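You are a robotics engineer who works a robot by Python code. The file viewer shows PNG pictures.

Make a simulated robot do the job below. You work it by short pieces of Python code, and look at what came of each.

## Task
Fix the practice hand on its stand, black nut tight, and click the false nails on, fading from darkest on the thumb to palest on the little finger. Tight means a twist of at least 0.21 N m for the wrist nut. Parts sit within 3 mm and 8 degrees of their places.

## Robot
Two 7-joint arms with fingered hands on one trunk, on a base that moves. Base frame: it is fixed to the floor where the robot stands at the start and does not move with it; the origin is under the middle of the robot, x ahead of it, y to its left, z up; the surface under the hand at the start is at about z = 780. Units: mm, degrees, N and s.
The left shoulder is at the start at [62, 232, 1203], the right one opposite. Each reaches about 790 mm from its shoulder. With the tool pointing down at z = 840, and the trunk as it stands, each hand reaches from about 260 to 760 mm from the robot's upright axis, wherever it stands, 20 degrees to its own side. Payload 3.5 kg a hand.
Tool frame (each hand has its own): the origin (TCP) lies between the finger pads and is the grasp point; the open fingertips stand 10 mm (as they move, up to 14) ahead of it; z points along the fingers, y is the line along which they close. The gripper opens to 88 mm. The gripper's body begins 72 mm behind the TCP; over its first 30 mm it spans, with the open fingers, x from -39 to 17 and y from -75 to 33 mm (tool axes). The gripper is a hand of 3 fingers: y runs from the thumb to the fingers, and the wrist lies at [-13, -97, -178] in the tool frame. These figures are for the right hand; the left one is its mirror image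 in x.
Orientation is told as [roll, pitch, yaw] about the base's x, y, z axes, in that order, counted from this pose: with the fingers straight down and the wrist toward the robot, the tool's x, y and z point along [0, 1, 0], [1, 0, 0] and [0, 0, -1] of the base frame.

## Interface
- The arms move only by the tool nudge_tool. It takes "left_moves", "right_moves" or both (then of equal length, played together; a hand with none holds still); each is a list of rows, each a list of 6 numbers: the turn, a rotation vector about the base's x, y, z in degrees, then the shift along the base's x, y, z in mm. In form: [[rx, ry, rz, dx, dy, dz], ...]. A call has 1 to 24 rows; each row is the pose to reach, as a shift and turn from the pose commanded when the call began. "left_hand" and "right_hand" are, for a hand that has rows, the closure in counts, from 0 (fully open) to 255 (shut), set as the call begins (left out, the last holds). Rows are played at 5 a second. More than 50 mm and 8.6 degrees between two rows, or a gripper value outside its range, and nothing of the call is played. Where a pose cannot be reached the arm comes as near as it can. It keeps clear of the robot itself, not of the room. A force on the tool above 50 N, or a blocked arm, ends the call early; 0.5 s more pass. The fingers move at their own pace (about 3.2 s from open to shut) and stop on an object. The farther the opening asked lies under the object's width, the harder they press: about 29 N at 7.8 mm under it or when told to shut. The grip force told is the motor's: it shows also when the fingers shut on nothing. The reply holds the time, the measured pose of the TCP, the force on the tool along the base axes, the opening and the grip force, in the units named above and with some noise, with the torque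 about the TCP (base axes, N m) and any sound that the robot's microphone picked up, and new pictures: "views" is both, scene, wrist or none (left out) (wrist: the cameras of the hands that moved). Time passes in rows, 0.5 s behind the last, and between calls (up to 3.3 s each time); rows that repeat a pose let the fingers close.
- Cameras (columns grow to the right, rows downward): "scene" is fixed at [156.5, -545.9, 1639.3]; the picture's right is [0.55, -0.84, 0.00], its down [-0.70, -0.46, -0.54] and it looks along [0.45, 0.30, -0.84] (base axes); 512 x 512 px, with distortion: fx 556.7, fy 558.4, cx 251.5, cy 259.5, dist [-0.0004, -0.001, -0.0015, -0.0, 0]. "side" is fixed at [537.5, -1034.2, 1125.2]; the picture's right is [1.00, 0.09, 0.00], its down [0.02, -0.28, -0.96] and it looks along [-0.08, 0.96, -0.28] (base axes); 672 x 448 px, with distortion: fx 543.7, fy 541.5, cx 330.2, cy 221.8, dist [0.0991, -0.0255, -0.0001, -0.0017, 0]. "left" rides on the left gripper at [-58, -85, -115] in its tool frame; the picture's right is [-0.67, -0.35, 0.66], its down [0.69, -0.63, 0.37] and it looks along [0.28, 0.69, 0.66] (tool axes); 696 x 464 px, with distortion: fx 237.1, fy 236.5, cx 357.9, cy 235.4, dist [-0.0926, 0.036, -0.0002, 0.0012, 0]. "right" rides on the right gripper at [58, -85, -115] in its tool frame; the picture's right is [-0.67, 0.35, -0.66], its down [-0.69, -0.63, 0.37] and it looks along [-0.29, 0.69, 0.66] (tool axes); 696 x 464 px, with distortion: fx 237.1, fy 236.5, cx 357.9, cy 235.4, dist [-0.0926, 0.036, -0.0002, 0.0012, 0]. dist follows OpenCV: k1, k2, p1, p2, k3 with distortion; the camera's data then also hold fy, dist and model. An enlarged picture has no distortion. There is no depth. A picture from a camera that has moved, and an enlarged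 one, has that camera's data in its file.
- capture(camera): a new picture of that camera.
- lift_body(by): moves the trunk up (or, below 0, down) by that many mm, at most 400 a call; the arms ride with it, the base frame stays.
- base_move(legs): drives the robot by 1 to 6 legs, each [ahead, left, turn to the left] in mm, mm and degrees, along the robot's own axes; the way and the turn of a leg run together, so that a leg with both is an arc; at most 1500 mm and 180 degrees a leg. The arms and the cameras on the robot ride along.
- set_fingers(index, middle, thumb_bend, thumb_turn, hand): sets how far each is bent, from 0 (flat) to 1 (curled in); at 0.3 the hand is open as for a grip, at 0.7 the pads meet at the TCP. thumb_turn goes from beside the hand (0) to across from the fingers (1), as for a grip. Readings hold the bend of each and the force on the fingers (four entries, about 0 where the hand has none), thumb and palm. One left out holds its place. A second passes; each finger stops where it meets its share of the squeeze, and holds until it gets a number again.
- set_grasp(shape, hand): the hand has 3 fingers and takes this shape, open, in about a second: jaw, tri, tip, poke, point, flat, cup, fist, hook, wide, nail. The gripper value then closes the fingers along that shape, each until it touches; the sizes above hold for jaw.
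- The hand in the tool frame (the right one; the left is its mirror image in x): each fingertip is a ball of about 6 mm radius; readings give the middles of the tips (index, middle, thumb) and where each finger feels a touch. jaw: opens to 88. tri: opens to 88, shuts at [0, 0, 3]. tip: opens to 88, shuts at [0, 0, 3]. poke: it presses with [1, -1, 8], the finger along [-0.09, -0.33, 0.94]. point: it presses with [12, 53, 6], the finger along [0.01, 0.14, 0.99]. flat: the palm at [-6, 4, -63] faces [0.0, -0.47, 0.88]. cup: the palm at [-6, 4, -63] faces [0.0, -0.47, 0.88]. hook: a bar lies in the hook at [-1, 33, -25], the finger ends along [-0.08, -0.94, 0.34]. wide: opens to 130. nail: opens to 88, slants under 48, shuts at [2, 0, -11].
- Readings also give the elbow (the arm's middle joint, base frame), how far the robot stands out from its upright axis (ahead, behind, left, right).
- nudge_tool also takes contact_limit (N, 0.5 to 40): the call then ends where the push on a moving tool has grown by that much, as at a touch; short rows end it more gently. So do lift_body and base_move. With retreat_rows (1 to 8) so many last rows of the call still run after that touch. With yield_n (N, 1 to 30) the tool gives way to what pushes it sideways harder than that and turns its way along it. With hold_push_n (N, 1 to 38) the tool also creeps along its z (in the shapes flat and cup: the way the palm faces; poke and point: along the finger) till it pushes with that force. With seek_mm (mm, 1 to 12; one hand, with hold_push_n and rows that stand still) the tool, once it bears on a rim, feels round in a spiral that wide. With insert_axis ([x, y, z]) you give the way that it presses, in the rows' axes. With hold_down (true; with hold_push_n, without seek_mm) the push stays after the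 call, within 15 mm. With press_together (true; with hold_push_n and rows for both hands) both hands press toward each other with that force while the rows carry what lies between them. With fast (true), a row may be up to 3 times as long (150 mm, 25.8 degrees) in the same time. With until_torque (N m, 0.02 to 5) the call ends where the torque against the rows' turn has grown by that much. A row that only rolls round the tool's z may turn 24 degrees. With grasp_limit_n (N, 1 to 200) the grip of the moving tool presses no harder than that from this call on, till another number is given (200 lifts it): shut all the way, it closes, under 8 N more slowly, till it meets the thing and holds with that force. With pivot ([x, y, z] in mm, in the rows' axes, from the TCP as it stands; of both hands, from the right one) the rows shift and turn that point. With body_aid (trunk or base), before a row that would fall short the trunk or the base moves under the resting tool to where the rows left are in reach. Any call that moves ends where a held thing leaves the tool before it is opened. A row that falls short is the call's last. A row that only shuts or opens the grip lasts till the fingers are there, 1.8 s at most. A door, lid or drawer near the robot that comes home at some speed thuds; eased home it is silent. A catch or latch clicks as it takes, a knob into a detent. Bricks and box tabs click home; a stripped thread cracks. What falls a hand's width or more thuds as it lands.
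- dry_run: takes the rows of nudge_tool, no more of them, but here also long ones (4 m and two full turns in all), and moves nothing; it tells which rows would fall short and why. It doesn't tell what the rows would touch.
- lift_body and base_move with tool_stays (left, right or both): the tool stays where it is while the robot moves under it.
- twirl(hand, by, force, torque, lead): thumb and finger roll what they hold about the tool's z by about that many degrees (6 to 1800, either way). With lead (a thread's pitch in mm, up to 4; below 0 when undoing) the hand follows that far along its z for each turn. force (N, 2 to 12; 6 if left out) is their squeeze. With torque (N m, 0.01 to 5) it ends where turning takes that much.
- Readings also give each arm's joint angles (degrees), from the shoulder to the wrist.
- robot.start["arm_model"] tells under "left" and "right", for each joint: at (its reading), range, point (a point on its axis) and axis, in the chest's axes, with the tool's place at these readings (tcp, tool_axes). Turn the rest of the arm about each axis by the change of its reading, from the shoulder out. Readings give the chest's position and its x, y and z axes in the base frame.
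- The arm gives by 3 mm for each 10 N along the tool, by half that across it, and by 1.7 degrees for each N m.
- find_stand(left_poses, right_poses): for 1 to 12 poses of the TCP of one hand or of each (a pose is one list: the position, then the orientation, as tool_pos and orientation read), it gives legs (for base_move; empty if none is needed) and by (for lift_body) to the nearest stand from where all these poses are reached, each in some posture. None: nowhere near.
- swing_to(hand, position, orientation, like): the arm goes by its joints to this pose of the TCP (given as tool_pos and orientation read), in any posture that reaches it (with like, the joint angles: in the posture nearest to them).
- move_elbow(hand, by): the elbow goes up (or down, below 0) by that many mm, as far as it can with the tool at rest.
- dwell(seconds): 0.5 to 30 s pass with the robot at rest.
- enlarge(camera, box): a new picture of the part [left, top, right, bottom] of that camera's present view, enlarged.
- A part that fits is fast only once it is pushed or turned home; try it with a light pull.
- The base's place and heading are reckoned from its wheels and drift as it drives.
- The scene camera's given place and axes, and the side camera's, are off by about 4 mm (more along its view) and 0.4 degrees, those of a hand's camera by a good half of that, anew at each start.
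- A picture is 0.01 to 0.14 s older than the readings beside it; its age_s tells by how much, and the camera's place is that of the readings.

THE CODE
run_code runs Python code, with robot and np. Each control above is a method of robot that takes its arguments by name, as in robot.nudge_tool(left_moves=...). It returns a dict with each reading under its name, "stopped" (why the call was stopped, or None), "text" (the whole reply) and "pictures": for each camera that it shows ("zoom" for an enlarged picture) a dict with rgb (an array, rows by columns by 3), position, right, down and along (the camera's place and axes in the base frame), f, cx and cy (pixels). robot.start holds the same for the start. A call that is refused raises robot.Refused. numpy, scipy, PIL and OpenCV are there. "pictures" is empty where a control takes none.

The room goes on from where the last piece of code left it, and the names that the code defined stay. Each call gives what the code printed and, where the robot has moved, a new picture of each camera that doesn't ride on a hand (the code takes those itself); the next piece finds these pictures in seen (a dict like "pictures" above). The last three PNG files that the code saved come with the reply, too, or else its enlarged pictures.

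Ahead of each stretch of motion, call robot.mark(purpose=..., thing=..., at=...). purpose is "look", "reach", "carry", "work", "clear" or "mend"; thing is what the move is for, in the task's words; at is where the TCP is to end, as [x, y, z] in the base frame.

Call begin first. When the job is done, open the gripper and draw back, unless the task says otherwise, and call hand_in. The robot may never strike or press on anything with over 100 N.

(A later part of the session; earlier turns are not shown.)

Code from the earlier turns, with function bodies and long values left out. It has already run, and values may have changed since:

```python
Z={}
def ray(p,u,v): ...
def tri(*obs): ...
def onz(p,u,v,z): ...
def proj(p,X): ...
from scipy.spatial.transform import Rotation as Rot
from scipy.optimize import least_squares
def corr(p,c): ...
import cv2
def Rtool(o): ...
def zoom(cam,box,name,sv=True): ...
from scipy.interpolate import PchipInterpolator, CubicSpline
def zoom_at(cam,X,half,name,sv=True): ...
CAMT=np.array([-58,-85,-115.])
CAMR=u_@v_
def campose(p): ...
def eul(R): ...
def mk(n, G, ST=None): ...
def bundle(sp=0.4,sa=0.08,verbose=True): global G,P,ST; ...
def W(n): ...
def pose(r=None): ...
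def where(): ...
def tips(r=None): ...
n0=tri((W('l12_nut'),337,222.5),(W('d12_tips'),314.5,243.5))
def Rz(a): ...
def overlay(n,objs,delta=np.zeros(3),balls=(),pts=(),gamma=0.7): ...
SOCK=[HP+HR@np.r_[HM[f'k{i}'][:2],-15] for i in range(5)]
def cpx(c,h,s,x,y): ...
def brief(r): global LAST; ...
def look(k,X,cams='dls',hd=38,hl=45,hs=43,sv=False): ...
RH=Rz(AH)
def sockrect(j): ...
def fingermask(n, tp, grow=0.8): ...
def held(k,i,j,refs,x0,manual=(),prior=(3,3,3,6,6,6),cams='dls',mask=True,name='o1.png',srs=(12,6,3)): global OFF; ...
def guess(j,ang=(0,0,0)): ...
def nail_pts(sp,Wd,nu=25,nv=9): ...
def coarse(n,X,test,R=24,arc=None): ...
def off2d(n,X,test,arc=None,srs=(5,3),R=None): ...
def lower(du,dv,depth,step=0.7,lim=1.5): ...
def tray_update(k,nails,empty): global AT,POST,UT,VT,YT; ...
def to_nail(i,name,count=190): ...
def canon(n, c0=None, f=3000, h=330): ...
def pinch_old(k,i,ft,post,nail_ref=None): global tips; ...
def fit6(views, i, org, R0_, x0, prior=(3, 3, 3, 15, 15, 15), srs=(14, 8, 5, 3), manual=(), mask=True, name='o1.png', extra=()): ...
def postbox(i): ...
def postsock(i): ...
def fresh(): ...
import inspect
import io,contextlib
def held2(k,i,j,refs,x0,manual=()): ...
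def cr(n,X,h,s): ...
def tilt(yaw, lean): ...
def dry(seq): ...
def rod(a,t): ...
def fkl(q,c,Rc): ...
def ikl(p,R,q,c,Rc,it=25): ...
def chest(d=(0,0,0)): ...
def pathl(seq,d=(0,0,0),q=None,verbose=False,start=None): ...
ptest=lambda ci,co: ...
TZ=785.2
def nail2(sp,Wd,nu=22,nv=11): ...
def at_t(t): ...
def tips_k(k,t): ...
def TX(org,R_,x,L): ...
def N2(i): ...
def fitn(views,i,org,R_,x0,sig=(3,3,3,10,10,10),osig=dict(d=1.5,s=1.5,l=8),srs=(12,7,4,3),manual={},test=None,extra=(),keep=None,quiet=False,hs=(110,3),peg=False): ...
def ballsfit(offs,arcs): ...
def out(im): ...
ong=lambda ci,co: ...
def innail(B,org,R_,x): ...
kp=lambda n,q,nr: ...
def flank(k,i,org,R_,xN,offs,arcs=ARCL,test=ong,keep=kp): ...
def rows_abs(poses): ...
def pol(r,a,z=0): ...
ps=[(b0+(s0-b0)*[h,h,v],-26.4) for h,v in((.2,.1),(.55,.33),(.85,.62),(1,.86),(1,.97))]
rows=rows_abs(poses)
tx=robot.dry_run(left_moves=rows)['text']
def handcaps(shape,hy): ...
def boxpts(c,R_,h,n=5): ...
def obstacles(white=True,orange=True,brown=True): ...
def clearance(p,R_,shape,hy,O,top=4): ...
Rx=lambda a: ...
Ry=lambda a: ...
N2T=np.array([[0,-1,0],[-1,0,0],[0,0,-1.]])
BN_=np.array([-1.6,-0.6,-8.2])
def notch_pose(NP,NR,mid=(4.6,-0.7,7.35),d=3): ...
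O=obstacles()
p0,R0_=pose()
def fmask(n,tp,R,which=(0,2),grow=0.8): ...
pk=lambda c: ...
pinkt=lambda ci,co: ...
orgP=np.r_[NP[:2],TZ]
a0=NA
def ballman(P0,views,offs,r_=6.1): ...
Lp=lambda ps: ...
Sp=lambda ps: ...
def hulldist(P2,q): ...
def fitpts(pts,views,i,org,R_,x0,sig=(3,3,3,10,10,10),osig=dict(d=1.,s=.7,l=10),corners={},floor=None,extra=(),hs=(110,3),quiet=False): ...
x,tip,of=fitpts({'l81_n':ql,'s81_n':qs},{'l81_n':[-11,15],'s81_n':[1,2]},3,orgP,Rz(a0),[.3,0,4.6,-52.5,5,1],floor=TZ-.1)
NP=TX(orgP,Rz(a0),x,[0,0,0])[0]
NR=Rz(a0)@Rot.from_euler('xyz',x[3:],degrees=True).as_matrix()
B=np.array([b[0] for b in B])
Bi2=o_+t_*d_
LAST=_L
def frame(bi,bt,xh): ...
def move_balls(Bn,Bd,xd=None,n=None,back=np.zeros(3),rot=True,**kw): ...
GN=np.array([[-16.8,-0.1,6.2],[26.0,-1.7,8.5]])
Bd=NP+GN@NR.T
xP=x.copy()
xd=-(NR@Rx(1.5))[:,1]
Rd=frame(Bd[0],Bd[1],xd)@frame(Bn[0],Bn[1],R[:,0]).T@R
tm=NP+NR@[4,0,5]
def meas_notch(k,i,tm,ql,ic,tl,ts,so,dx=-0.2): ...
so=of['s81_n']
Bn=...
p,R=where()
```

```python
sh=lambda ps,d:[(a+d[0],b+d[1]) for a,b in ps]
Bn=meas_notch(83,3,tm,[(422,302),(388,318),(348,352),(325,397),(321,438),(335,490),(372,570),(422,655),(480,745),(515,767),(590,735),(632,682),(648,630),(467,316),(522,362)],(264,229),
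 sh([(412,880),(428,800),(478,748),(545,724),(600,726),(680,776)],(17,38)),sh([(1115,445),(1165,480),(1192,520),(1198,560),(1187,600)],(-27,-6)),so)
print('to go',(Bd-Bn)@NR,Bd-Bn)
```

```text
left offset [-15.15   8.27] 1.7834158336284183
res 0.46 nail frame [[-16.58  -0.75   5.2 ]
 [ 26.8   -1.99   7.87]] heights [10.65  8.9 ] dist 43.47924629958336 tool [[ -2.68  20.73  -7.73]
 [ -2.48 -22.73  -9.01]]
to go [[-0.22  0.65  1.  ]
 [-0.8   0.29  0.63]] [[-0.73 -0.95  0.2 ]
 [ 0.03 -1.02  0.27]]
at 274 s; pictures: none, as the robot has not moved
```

```python
GN=np.array([[-17.,-0.3,6.4],[26.4,-1.6,9.05]]);Bd=NP+GN@NR.T
r=move_balls(Bn,Bd,rot=False,n=1);p,R=where()
look(84,tm,'ls',hd=40,hs=28,hl=52)
def track(na,nb,box,R_=45):
    A=cr(na,tm,160,3);B_=cr(nb,tm,160,3);x0,y0,x1,y1=box;Bp=cv2.copyMakeBorder(B_,3*R_,3*R_,3*R_,3*R_,cv2.BORDER_REPLICATE)
    m=cv2.matchTemplate(Bp[y0:y1+6*R_,x0:x1+6*R_],A[y0:y1,x0:x1],cv2.TM_CCOEFF_NORMED);_,sc,_,l=cv2.minMaxLoc(m);return np.array(l)-3*R_,round(sc,3)
REF=dict(ql=[(422,302),(388,318),(348,352),(325,397),(321,438),(335,490),(372,570),(422,655),(480,745),(515,767),(590,735),(632,682),(648,630),(467,316),(522,362)],ic=[(264,229)],tl=sh([(412,880),(428,800),(478,748),(545,724),(600,726),(680,776)],(17,38)),ts=sh([(1115,445),(1165,480),(1192,520),(1198,560),(1187,600)],(-27,-6)))
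def meas_again(k):
    dn=track('l83_n',f'l{k}_n',(315,345,660,720));df=track('l83_n',f'l{k}_n',(80,60,385,290));ds=track('s83_n',f's{k}_n',(430,280,860,600));print(dn,df,ds)
    return meas_notch(k,3,tm,sh(REF['ql'],dn[0]),sh(REF['ic'],df[0])[0],sh(REF['tl'],df[0]),sh(REF['ts'],ds[0]),so)
Bn=meas_again(84);print('to go',(Bd-Bn)@NR)
out(np.hstack([cr('l84_n',tm,160,3),cr('s84_n',tm,160,3)]))
```

```text
turn [0. 0. 0.] shift [-0.62 -1.06  0.51]
t: 274.2 | tool_pos: [536.0, -442.6, 792.6] | orientation: [47.4, -3.8, -46.7] | wrist_force: [0.2, -0.3, 0.7] | ft_torque: [0.02, 0.0, 0.03] | finger_gap: 30.6 | gripper_force: 0.0 | finger forces: [0.0, 0.0, 0.1, 0.0, 0.0, 0.0] | fingertips: [[-1.4, 20.4, -9.7], [6.5, -2.8, -39.0], [-1.1, -21.5, -11.0]] | joint angles: [114.9, 17.9, -113.7, 106.5, 76.1, -110.1, 117.7]
cam-pose [ 535.66 -441.86  791.12] [ 47.46  -3.68 -46.81]
(array([25, -8]), 0.993) (array([  5, -25]), 0.993) (array([ 9, 16]), 0.996)
left offset [-7.14  6.49] 2.2107409309501054
res 0.49 nail frame [[-16.71  -0.4    7.3 ]
 [ 26.55  -1.61   9.45]] heights [11.78  9.68] dist 43.32843216145623 tool [[ -1.54  21.06  -8.37]
 [ -1.34 -22.26  -9.15]]
to go [[-0.29  0.1  -0.9 ]
 [-0.15  0.01 -0.4 ]]
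at 274 s; pictures: scene, side, v163.png
```

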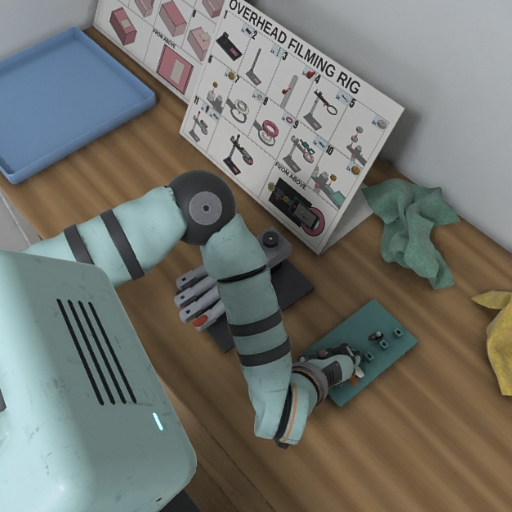

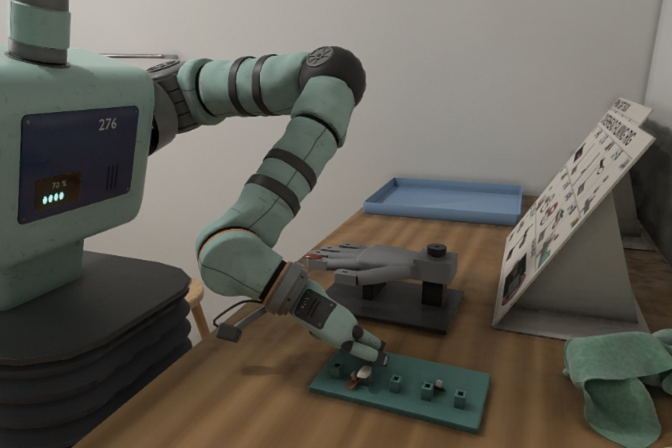

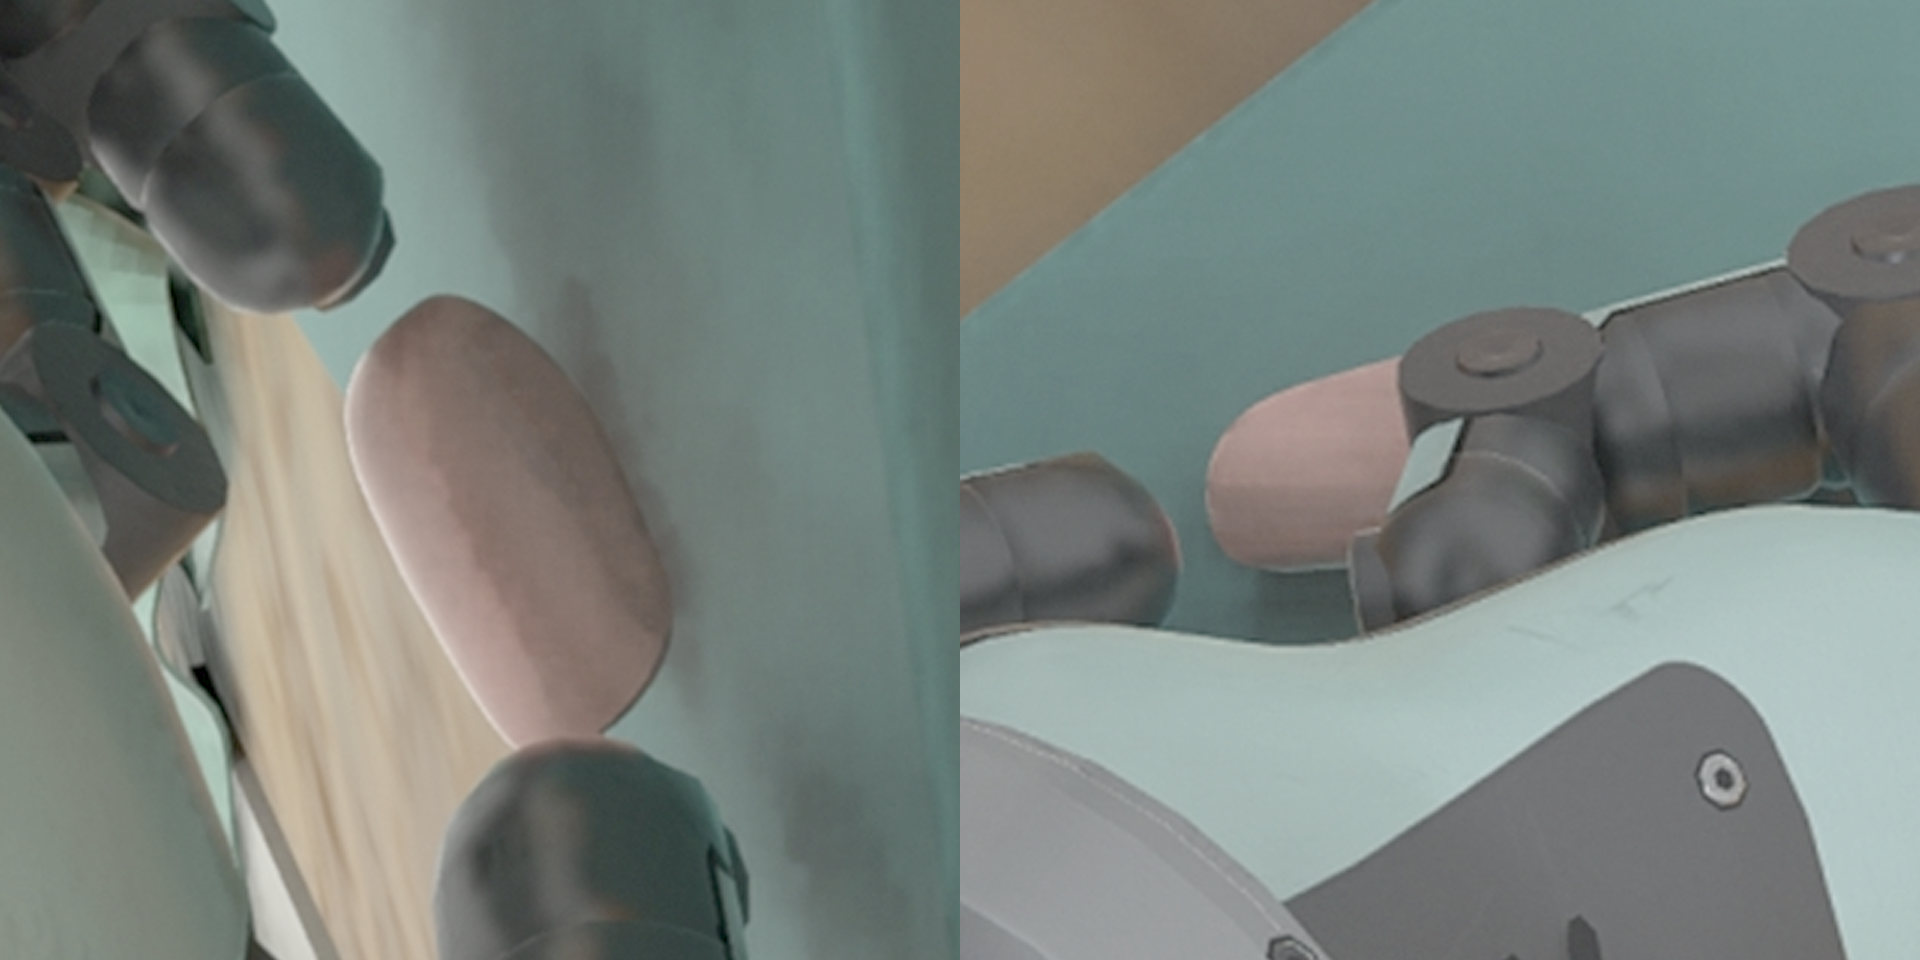

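```python
r=robot.nudge_tool(left_moves=[[0]*6],left_hand=255,grasp_limit_n=2);brief(r)
look(85,tm,'ls',hd=40,hs=28,hl=52)
out(np.hstack([cr('l85_n',tm,160,3),cr('s85_n',tm,160,3)]))
```

```text
t: 275.3 | tool_pos: [535.9, -442.5, 792.7] | orientation: [47.4, -3.8, -46.7] | wrist_force: [-1.2, 0.1, 0.0] | mean force: [0.09, -0.37, 0.31] | ft_torque: [0.03, 0.01, 0.03] | finger_gap: 20.8 | gripper_force: 2.1 | finger forces: [1.9, 0.0, 0.0, 0.0, 2.0, 0.0] | fingertips: [[-2.1, 16.0, -9.4], [7.0, -3.0, -42.5], [-1.2, -19.5, -11.4]] | touch: [[-0.9, 11.5, -5.1], -, [-1.8, -14.9, -4.9]] | joint angles: [114.9, 17.9, -113.7, 106.5, 76.1, -110.1, 117.7]
at 275 s; pictures: scene, side, v164.png
```

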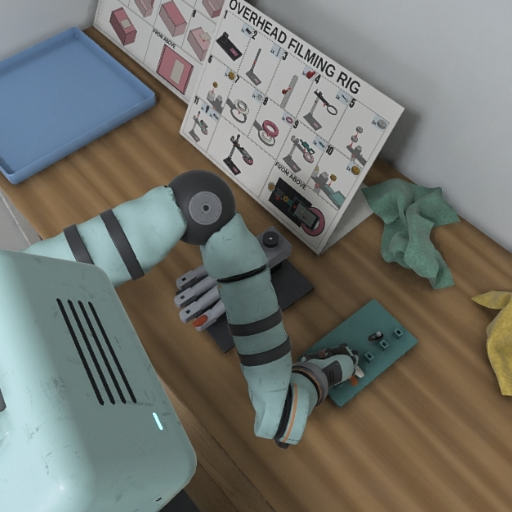

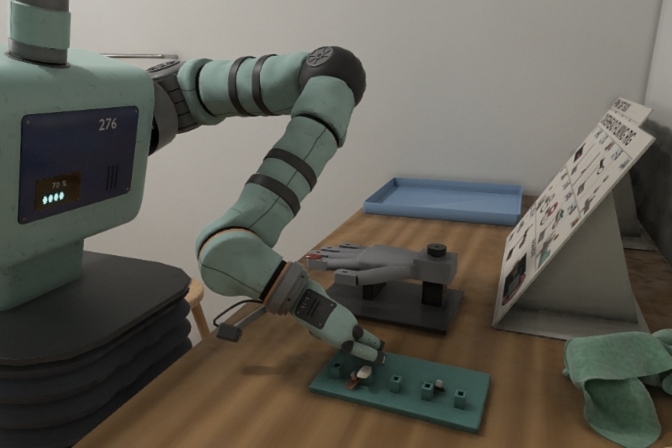

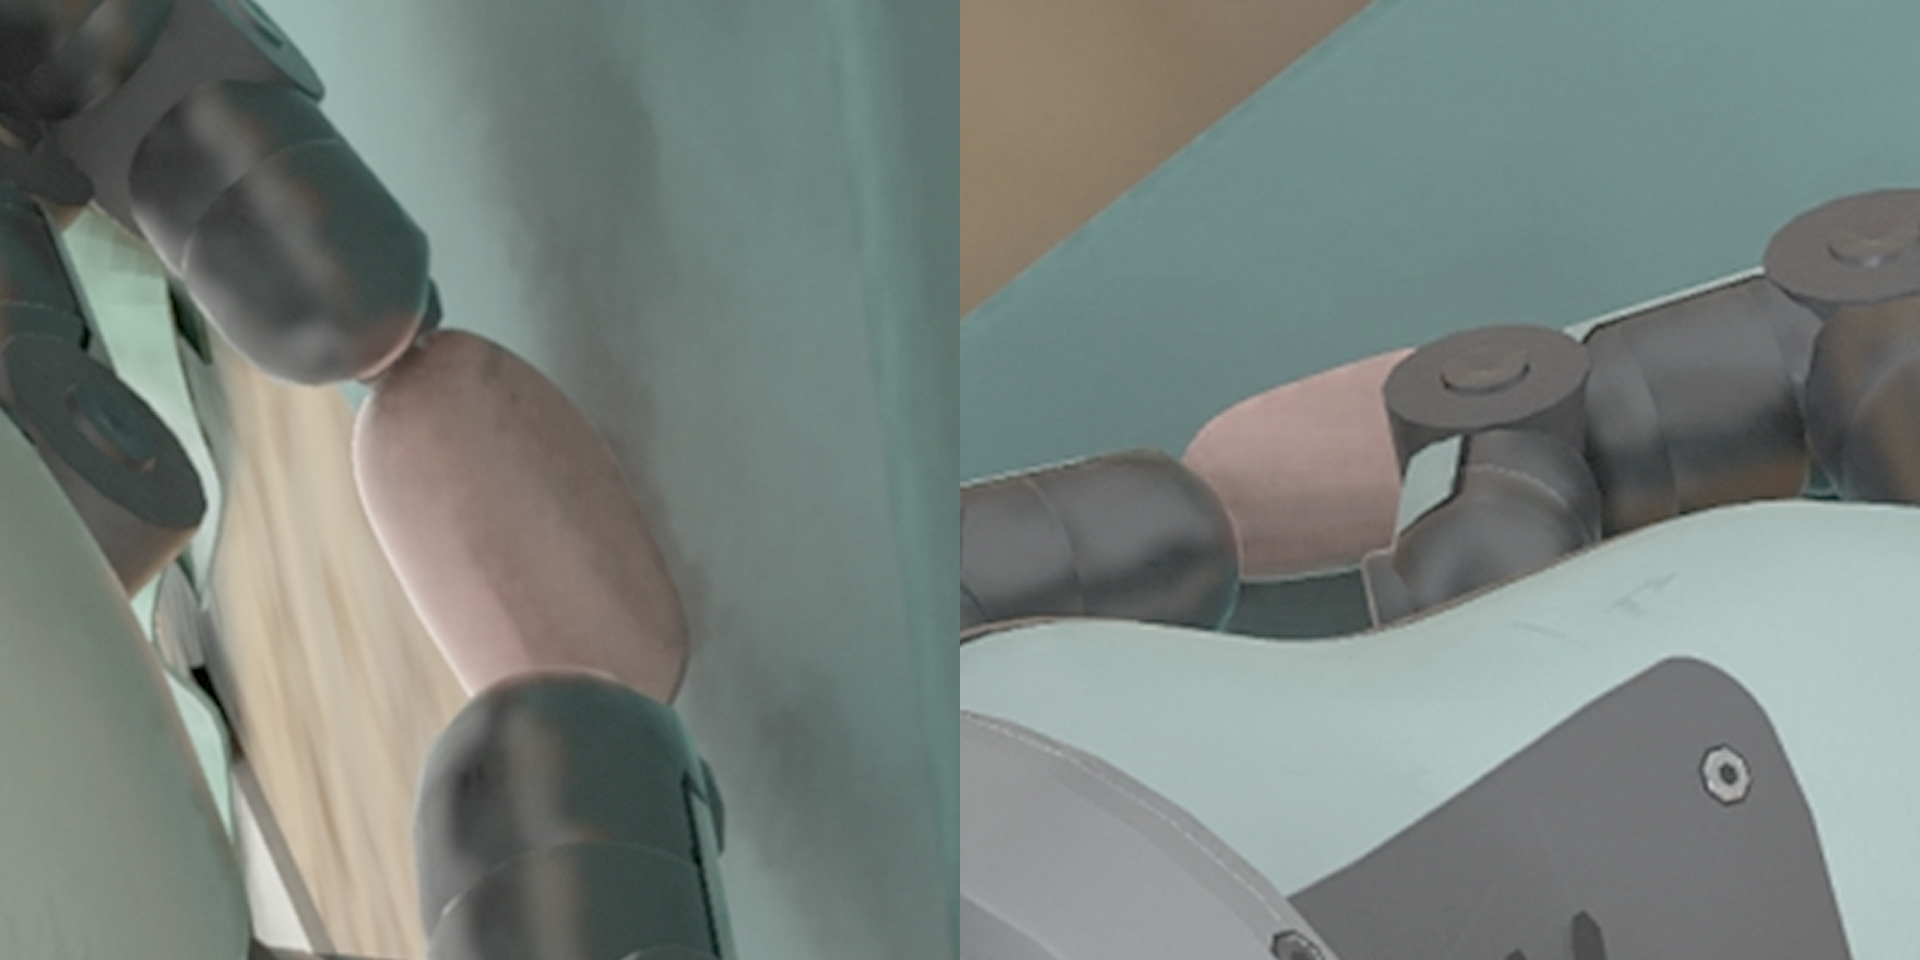

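```python
robot.mark(purpose='carry',thing='pink false nail',at=(SOCK[3]+[-4,1,2]).round(1).tolist())
r=robot.nudge_tool(left_moves=[[0,0,0,0,0,1.2],[0,0,0,0,0,3.5]]);brief(r);where()
look(86,tm,'ls',hd=40,hs=28,hl=52)
print(track('l85_n','l86_n',(350,400,690,660)),track('l85_n','l86_n',(130,80,420,310)))
out(np.hstack([cr('l86_n',tm,160,3),cr('s86_n',tm,160,3)]))
```

```text
t: 276.0 | tool_pos: [537.4, -441.6, 795.8] | orientation: [47.4, -3.8, -46.7] | wrist_force: [-0.5, 0.1, 0.4] | ft_torque: [0.0, 0.0, 0.01] | finger_gap: 20.8 | gripper_force: 1.5 | finger forces: [2.4, 0.0, 0.1, 0.1, 2.4, 0.0] | fingertips: [[-2.1, 16.0, -9.4], [6.6, -3.6, -42.5], [-0.9, -17.5, -11.4]] | touch: [[-0.6, 13.1, -5.2], -, [-2.5, -13.7, -5.4]] | joint angles: [115.3, 18.3, -113.4, 106.9, 76.5, -110.2, 117.6]
cam-pose [ 536.55 -441.91  796.28] [ 47.42  -3.58 -46.91]
(array([-105,   23]), 0.94) (array([-102,   22]), 0.955)
at 276 s; pictures: scene, side, v165.png
```

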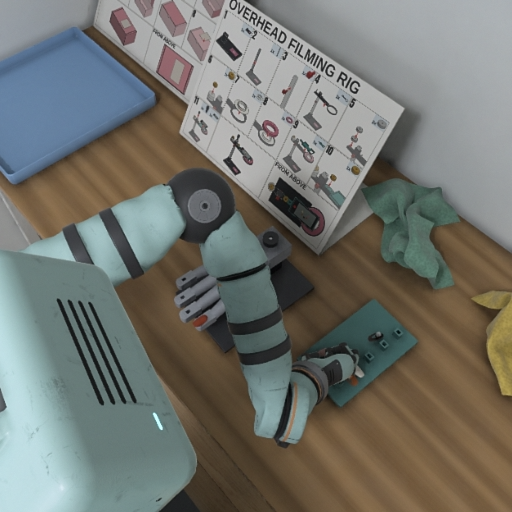

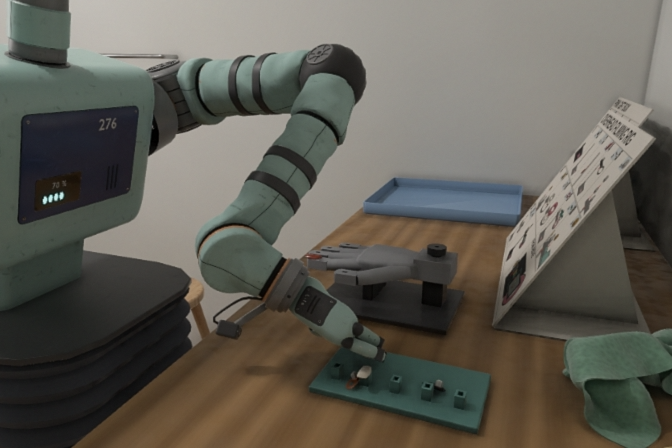

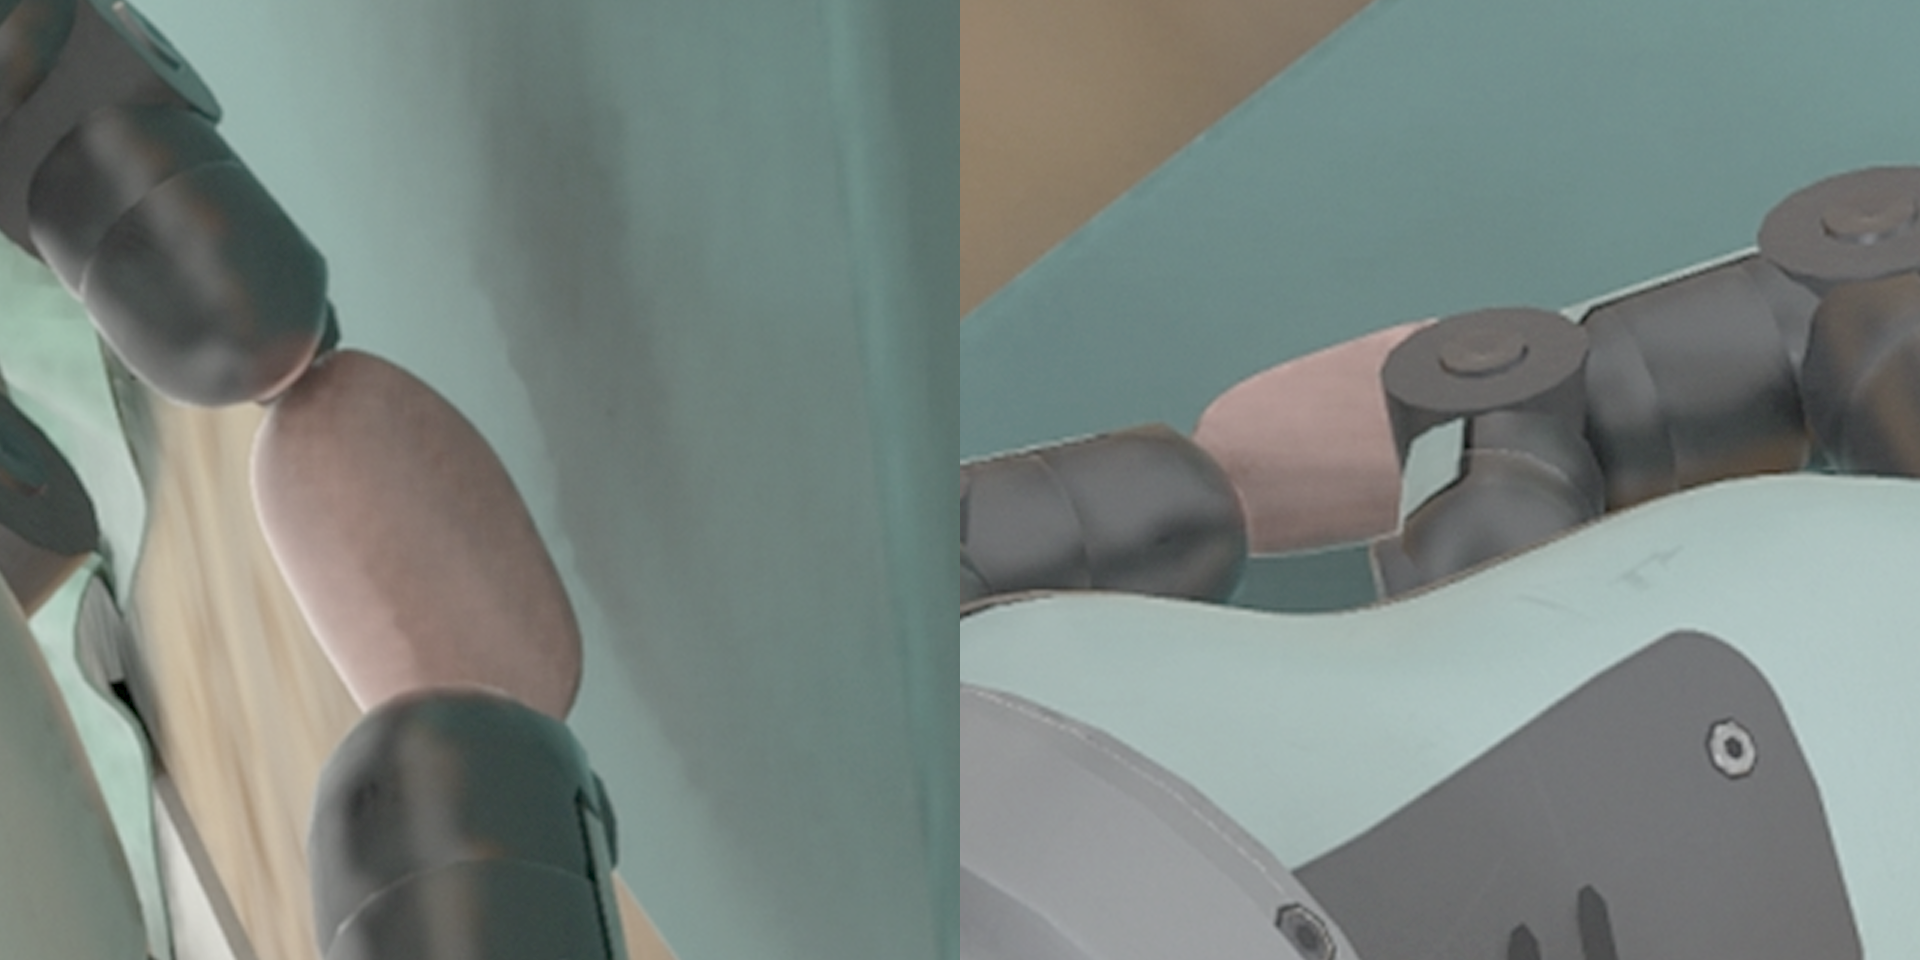

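```python
cl=proj(W('l86_n'),tm)[0].round();cs_=proj(W('s86_n'),tm)[0].round()
ql=Lp([(345,349),(385,360),(440,400),(490,460),(535,540),(572,610),(583,660),(572,710),(262,430),(250,475),(262,530),(300,610),(350,695)])
qs=Sp([(1200,425),(1220,395),(1270,370),(1340,345),(1410,323),(1270,556),(1330,550),(1380,541)])
x,tip,of=fitpts({'l86_n':ql,'s86_n':qs},{'l86_n':[-7,6],'s86_n':so},3,orgP,Rz(a0),xP+[1.3,0,3.7,0,0,0],sig=(2,2,1,5,5,5),osig=dict(s=.2,l=12))
p,R=pose();NRw=Rz(a0)@Rot.from_euler('xyz',x[3:],degrees=True).as_matrix();RNT=R.T@NRw;NTn=(TX(orgP,Rz(a0),x,[0,0,0])[0]-p)@R;print(NTn,np.degrees(Rot.from_matrix(N2T@RNT).as_rotvec()))
def place2(j,h): R_=RH@RNT.T;return SOCK[j]+[0,0,h]-R_@NTn,R_
t,Rt=place2(3,11);print(t,eul(Rt))
def chest2(dz):
    f=dz/117;return np.array([36.9,-320.5,0])+Rz(-15.2)@[46.7-42.3*f,0,1062.7+dz],Rz(-15.2)@Ry(14.5-8.2*f)
for dz in(60,80,100,117):
    q=np.array(LAST['left_joint angles']);c_,Rc=chest2(dz);rv=Rot.from_matrix(Rt@R.T).as_rotvec();q,e,P=ikl(p+[0,0,dz],R,q,c_,Rc)
    for s_ in np.linspace(0,1,9): q,e,P=ikl(p+[0,0,dz]+(t-p-[0,0,dz])*s_,Rot.from_rotvec(rv*s_).as_matrix()@R,q,c_,Rc)
    q2,e2,_=ikl(place2(2,25)[0],Rt,q,c_,Rc);print(dz,q.round(0),round(e,1),q2.round(0),round(e2,1))
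```

```text
nail [  1.47  -0.01   8.84 -44.74   7.4    2.06] peg tip [ 1.08 -4.25  4.61] cost 7.7 {'l86_n': [-17.3, 10.6], 's86_n': [0.9, 2.1]}
[-3.39  2.53 -0.14] [2.64 2.31 3.07]
[ 465.02 -203.1   855.42] [  2.58   2.38 -21.22]
60 [ 106.   79. -123.  141.   47.  -71.  124.] 35.7 [ 112.   73. -125.  141.   52.  -75.  132.] 58.9
80 [ 100.   76. -121.  141.   44.  -70.  125.] 7.1 [ 104.   71. -122.  141.   49.  -76.  132.] 31.1
100 [  95.   73. -121.  138.   41.  -69.  126.] 0.0 [  97.   68. -120.  141.   46.  -76.  132.] 2.1
117 [  91.   70. -121.  135.   38.  -68.  128.] 0.0 [  93.   66. -119.  138.   44.  -75.  132.] 0.0
at 276 s; pictures: v166.png
```

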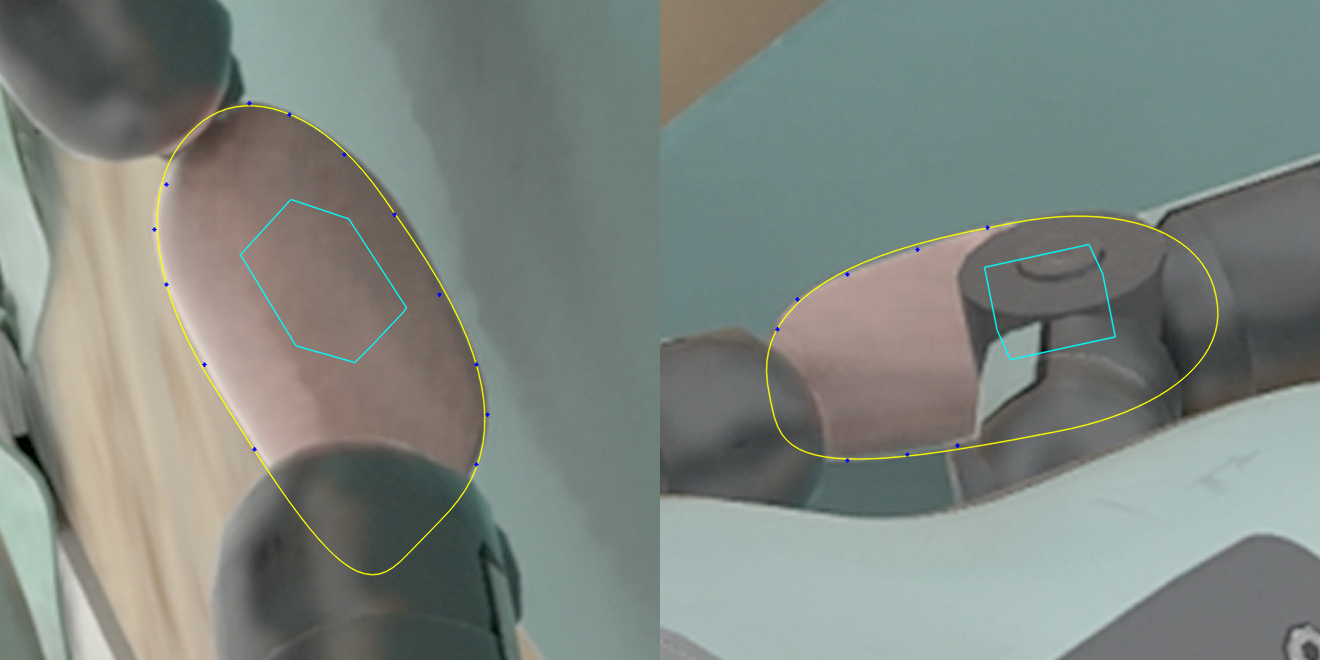

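```python
r=robot.lift_body(by=135);brief(r);print(r['chest position'],r['chest axes']);assert r['left_finger forces'][0]>1
def sweep(pts,knots,Rt,n,turn=(0.05,.9),piv=np.zeros(3),ease_end=True):
    p0,R0_=pose();rv=Rot.from_matrix(Rt@R0_.T).as_rotvec();fi=PchipInterpolator(knots,np.array([p0+R0_@piv,*pts]));ps=[]
    for t_ in np.linspace(0,1,n+1)[1:]:
        e=0.25*t_+0.75*(3*t_*t_-2*t_**3);R_=Rot.from_rotvec(rv*np.clip((e-turn[0])/(turn[1]-turn[0]),0,1)).as_matrix()@R0_;ps.append((fi(e)-R_@piv,R_))
    return ps
p0,R0_=where();n0=p0+R0_@NTn;n1=SOCK[3]+[0,0,11.5]
ps=sweep([n1*.9+n0*.1+[0,0,14],n1],[0,.88,1],Rt,18,turn=(0,.88),piv=NTn);rows=rows_abs(ps)
tx=robot.dry_run(left_moves=rows)['text'];assert tx.startswith('every'),tx
r=robot.nudge_tool(left_moves=rows);brief(r);where()
look(87,SOCK[3]+[-4,1,7],'dls',hd=26,hs=30,hl=52)
out(np.hstack([overlay(f'{c}87_n',[sockrect(j) for j in range(5)])[:448] for c in 'dls']))
```

```text
t: 278.6 | tool_pos: [534.9, -443.4, 929.7] | orientation: [47.3, -3.5, -46.9] | wrist_force: [-0.2, 0.4, 0.3] | ft_torque: [-0.01, -0.02, 0.0] | finger_gap: 12.0 | gripper_force: 0.0 | finger forces: [0.0, 0.0, 0.1, 0.1, 0.0, 0.0] | fingertips: [[-2.7, 8.5, -9.6], [6.7, -3.6, -39.8], [-1.9, -13.7, -11.7]] | joint angles: [82.9, 20.5, -92.1, 95.9, 58.1, -114.3, 93.7] | heard: thud | stopped: the held thing left the tool; the commanded pose is now the measured one
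[34.3, -321.8, 1204.7] [[0.9619, -0.2603, -0.0838], [0.2613, 0.9653, 0.0016], [0.0804, -0.0234, 0.9965]]
Traceback (most recent call last):
  File "code148", line 1, in <module>
    r=robot.lift_body(by=135);brief(r);print(r['chest position'],r['chest axes']);assert r['left_finger forces'][0]>1
                                                                                         ^^^^^^^^^^^^^^^^^^^^^^^^^^^^
AssertionError
at 279 s; pictures: scene, side
```

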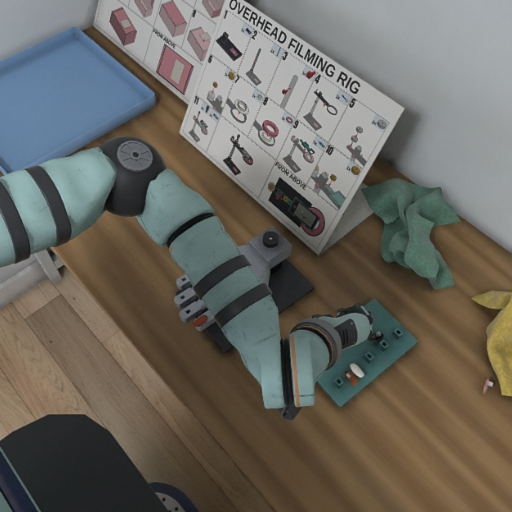

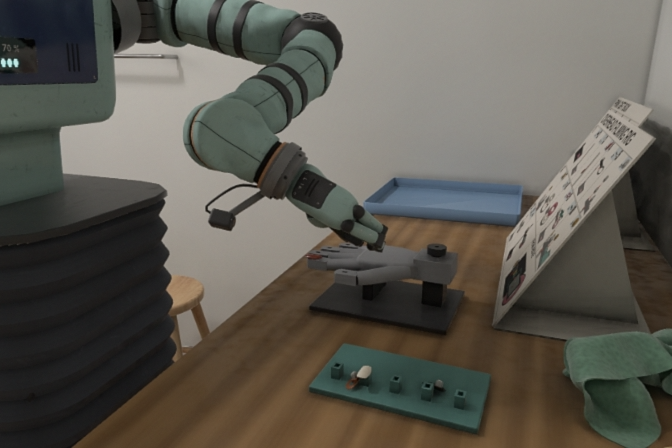

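```python
sc=robot.capture(camera='scene')['pictures']['scene'];PK=onz(sc,488,385,783);print(PK)
zoom('scene',[430,320,512,402],'s88_w',sv=False);zoom('scene',[468,365,508,405],'s88_n',sv=False)
rc=robot.capture(camera='right')['pictures']['right'];print(proj(rc,PK),rc['position'])
out(np.hstack([Z['s88_w']['rgb'][:464],(255*(Z['s88_n']['rgb'][:464]/255.)**.6).astype(np.uint8),rc['rgb']]))
print(LAST['text'])
```

```text
[ 624.94 -691.57  783.  ]
[[281.24  86.21]] [ 190.8 -754.2 1120.5]
t: 278.6
left_tool_pos: [534.9, -443.4, 929.7]
left_orientation: [47.3, -3.5, -46.9]
left_wrist_force: [-0.2, 0.4, 0.3]
left_ft_torque: [-0.01, -0.02, 0.0]
left_finger_gap: 12.0
left_gripper_force: 0.0
left_shape: nail
left_bend: [0.74, 0.93, 0.5, 1.0]
left_finger forces: [0.0, 0.0, 0.1, 0.1, 0.0, 0.0]
left_fingertips: [[-2.7, 8.5, -9.6], [6.7, -3.6, -39.8], [-1.9, -13.7, -11.7]]
left_joint angles: [82.9, 20.5, -92.1, 95.9, 58.1, -114.3, 93.7]
left_elbow: [437.8, -185.5, 1153.1]
right_tool_pos: [242.1, -826.8, 992.8]
right_orientation: [0.2, 7.2, -15.2]
right_wrist_force: [0.7, 0.1, 0.3]
right_ft_torque: [0.0, -0.01, 0.01]
right_finger_gap: 87.9
right_gripper_force: 0.0
right_shape: jaw
right_bend: [0.3, 0.3, 0.3, 0.97]
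right_finger forces: [0.1, 0.1, 0.1, 0.0, 0.0, 0.1]
right_fingertips: [[5.2, 49.9, 2.1], [-10.0, 50.1, 3.1], [-0.6, -49.6, 1.2]]
right_joint angles: [-7.4, 142.1, -31.3, 129.0, 44.3, -3.0, 88.0]
right_elbow: [15.3, -769.8, 1420.5]
trunk travel left (down, up): [-282.0, 173.0]
robot x, y, heading: [37.0, -320.5, -15.1]
stands out: [541.0, 257.0, 311.0, 519.0]
chest position: [34.3, -321.8, 1204.7]
chest axes: [[0.9619, -0.2603, -0.0838], [0.2613, 0.9653, 0.0016], [0.0804, -0.0234, 0.9965]]
heard: thud
stopped: the held thing left the tool; the commanded pose is now the measured one
at 279 s; pictures: v167.png
```

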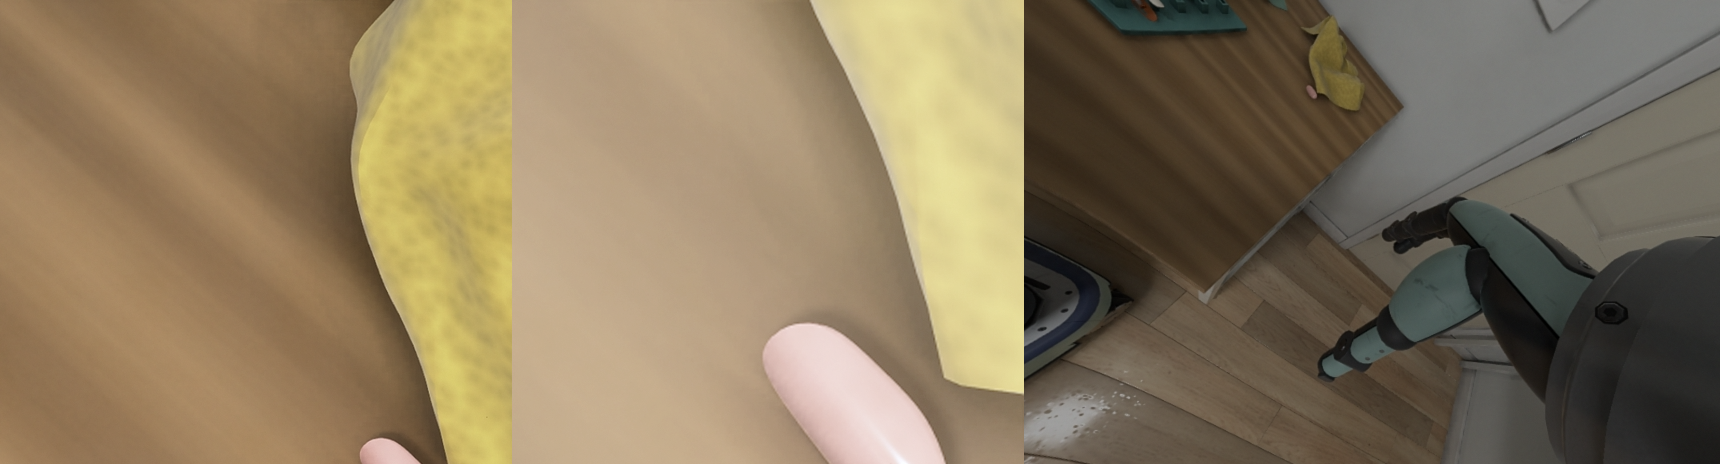

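```python
PK=onz(sc,495,399,783);print(PK)
zoom('scene',[472,379,512,419],'s88_n',sv=False);zoom_at('right',PK+[0,0,0],16,'r88_n',sv=False);zoom_at('right',PK,70,'r88_w',sv=False)
gm=lambda n:(255*(Z[n]['rgb'][:464]/255.)**.7).astype(np.uint8)
out(np.hstack([gm('s88_n'),gm('r88_n'),gm('r88_w')]))
for uv in[(1403-1024,106),(1203-1024,293),(1024-1024,190)]: print('table corner/edge',onz(rc,*uv,778))
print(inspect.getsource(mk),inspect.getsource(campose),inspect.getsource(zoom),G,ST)
```

```text
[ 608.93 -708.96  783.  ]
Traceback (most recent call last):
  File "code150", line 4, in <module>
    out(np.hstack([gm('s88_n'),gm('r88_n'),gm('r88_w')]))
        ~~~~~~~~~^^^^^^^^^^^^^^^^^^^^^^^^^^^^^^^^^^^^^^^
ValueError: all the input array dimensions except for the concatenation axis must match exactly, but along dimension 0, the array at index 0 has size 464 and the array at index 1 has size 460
at 279 s; pictures: 907_zoom.png, 909_zoom.png, 911_zoom.png
```

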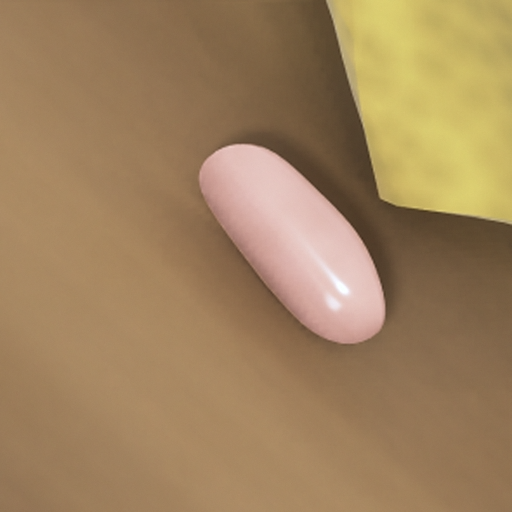

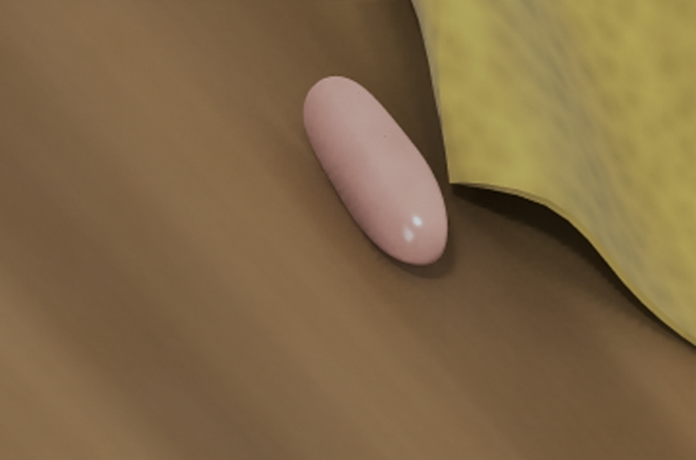

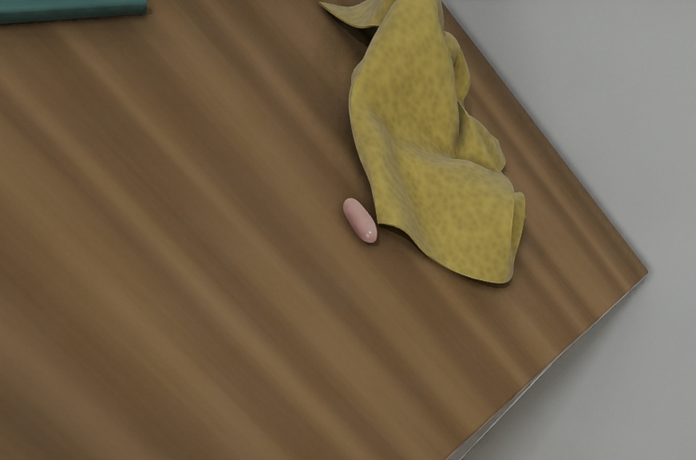

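```python
for uv in[(1403-1024,106),(1203-1024,293),(1024-1024,190)]: print('table corner/edge',onz(rc,*uv,778))
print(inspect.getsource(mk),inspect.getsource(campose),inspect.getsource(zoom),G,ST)
def contour(n,fn,seed):
    m=fn(cv2.GaussianBlur(Z[n]['rgb'].astype(np.float32),(0,0),1)).astype(np.uint8);m=cv2.morphologyEx(m,cv2.MORPH_OPEN,np.ones((5,5),np.uint8))
    cs=cv2.findContours(m,cv2.RETR_EXTERNAL,cv2.CHAIN_APPROX_NONE)[0];c_=max(cs,key=lambda c:cv2.pointPolygonTest(c,tuple(map(float,seed)),True));c_=c_[:,0].astype(float)
    d=c_-c_.mean(0);return (c_+0.5*d/np.linalg.norm(d,axis=1)[:,None])[::8]
pw=lambda c:(c[...,2]>0.8*c[...,1])&(c[...,0]>c[...,1]*.98)
qs=contour('s88_n',pw,(290,240));qr=contour('r88_n',pw,(375,170));print(len(qs),len(qr))
print(tri((W('s88_n'),*qs.mean(0)),(Z['r88_n'],*qr.mean(0))))
```

```text
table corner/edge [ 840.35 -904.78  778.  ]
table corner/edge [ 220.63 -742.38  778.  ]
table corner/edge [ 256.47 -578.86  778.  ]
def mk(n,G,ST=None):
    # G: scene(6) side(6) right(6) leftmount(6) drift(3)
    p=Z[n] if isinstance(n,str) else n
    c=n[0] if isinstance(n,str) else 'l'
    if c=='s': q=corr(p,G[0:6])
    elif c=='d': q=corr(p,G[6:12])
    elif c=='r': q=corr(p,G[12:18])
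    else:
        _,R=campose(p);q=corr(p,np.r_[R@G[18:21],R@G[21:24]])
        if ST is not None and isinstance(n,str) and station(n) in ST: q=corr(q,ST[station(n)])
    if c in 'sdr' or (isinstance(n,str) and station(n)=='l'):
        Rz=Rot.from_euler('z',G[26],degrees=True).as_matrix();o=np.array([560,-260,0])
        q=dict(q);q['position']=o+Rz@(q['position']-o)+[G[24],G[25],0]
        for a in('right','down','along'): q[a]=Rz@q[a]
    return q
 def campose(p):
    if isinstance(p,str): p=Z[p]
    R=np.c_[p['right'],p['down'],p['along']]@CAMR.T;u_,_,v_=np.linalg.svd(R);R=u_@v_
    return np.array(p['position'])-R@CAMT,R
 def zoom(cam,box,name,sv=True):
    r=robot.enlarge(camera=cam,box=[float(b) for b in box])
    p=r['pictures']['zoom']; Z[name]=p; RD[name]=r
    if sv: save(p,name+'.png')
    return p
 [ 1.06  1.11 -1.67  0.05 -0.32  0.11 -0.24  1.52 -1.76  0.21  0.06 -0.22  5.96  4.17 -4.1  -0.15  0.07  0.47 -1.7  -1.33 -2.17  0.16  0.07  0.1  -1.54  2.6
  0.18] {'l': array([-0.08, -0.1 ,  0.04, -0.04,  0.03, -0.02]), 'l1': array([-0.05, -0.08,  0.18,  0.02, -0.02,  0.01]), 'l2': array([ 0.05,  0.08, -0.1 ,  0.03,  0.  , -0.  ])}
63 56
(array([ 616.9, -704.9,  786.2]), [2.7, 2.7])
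at 279 s; pictures: none, as the robot has not moved
```

```python
GR=np.zeros(6)
CAMR_R=np.array([[-0.67,0.35,-0.66],[-0.69,-0.63,0.37],[-0.29,0.69,0.66]]).T;print(CAMR,CAMT)
Rr=Rtool(LAST['right_orientation']);print(Rr.T@np.c_[rc['right'],rc['down'],rc['along']],(np.array(rc['position'])-LAST['right_tool_pos'])@Rr)
def W(n):
    if n[0]=='r': return corr(Z[n],np.zeros(6))
    return mk(n,G,ST)
orgT=np.array([612,-708,778.]);best=[]
for rl,pt in((-53,0),(53,0),(0,31)):
    for yw in(70,250):
        with contextlib.redirect_stdout(io.StringIO()) as b:
            x,tip,of=fitpts({'s88_n':qs,'r88_n':qr},{'s88_n':[0,3],'r88_n':[0,0]},3,orgT,np.eye(3),[0,-4 if yw==70 else 4,5 if pt==0 else 7,rl,pt,yw],sig=(15,15,3,15,15,40),osig=dict(s=2,r=40),floor=777.9,quiet=True)
        print(rl,pt,yw,b.getvalue().strip())
```

```text
[[-0.67  0.68  0.29]
 [-0.35 -0.63  0.69]
 [ 0.65  0.37  0.66]] [ -58.  -85. -115.]
[[-0.67 -0.69 -0.29]
 [ 0.35 -0.63  0.7 ]
 [-0.66  0.37  0.66]] [  57.02  -84.   -117.9 ]
-53 0 70 nail [  4.14   0.99   4.61 -52.5   -1.65  64.52] peg tip [ 8.49 -0.97  0.96] cost 11.9 {'s88_n': [-0.1, 3.0], 'r88_n': [41.2, 5.1]}
-53 0 250 nail [  8.02   8.98   4.75  52.04   4.6  245.88] peg tip [12.46  7.31  1.07] cost 39.9 {'s88_n': [0.0, 2.9], 'r88_n': [41.1, 3.6]}
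53 0 70 nail [  4.14   0.99   4.61 -52.44  -1.66  64.51] peg tip [ 8.48 -0.96  0.96] cost 18.0 {'s88_n': [-0.1, 3.0], 'r88_n': [41.2, 5.1]}
53 0 250 nail [  8.02   8.98   4.75  52.13   4.6  245.88] peg tip [12.47  7.31  1.07] cost 33.9 {'s88_n': [0.0, 2.9], 'r88_n': [41.1, 3.6]}
0 31 70 nail [  4.14   0.99   4.61 -52.44  -1.63  64.5 ] peg tip [ 8.48 -0.97  0.96] cost 16.2 {'s88_n': [-0.1, 3.0], 'r88_n': [41.2, 5.1]}
0 31 250 nail [  8.02   8.98   4.76  52.03   4.67 245.9 ] peg tip [12.46  7.32  1.08] cost 37.7 {'s88_n': [-0.0, 2.9], 'r88_n': [41.2, 3.6]}
at 279 s; pictures: none, as the robot has not moved
```

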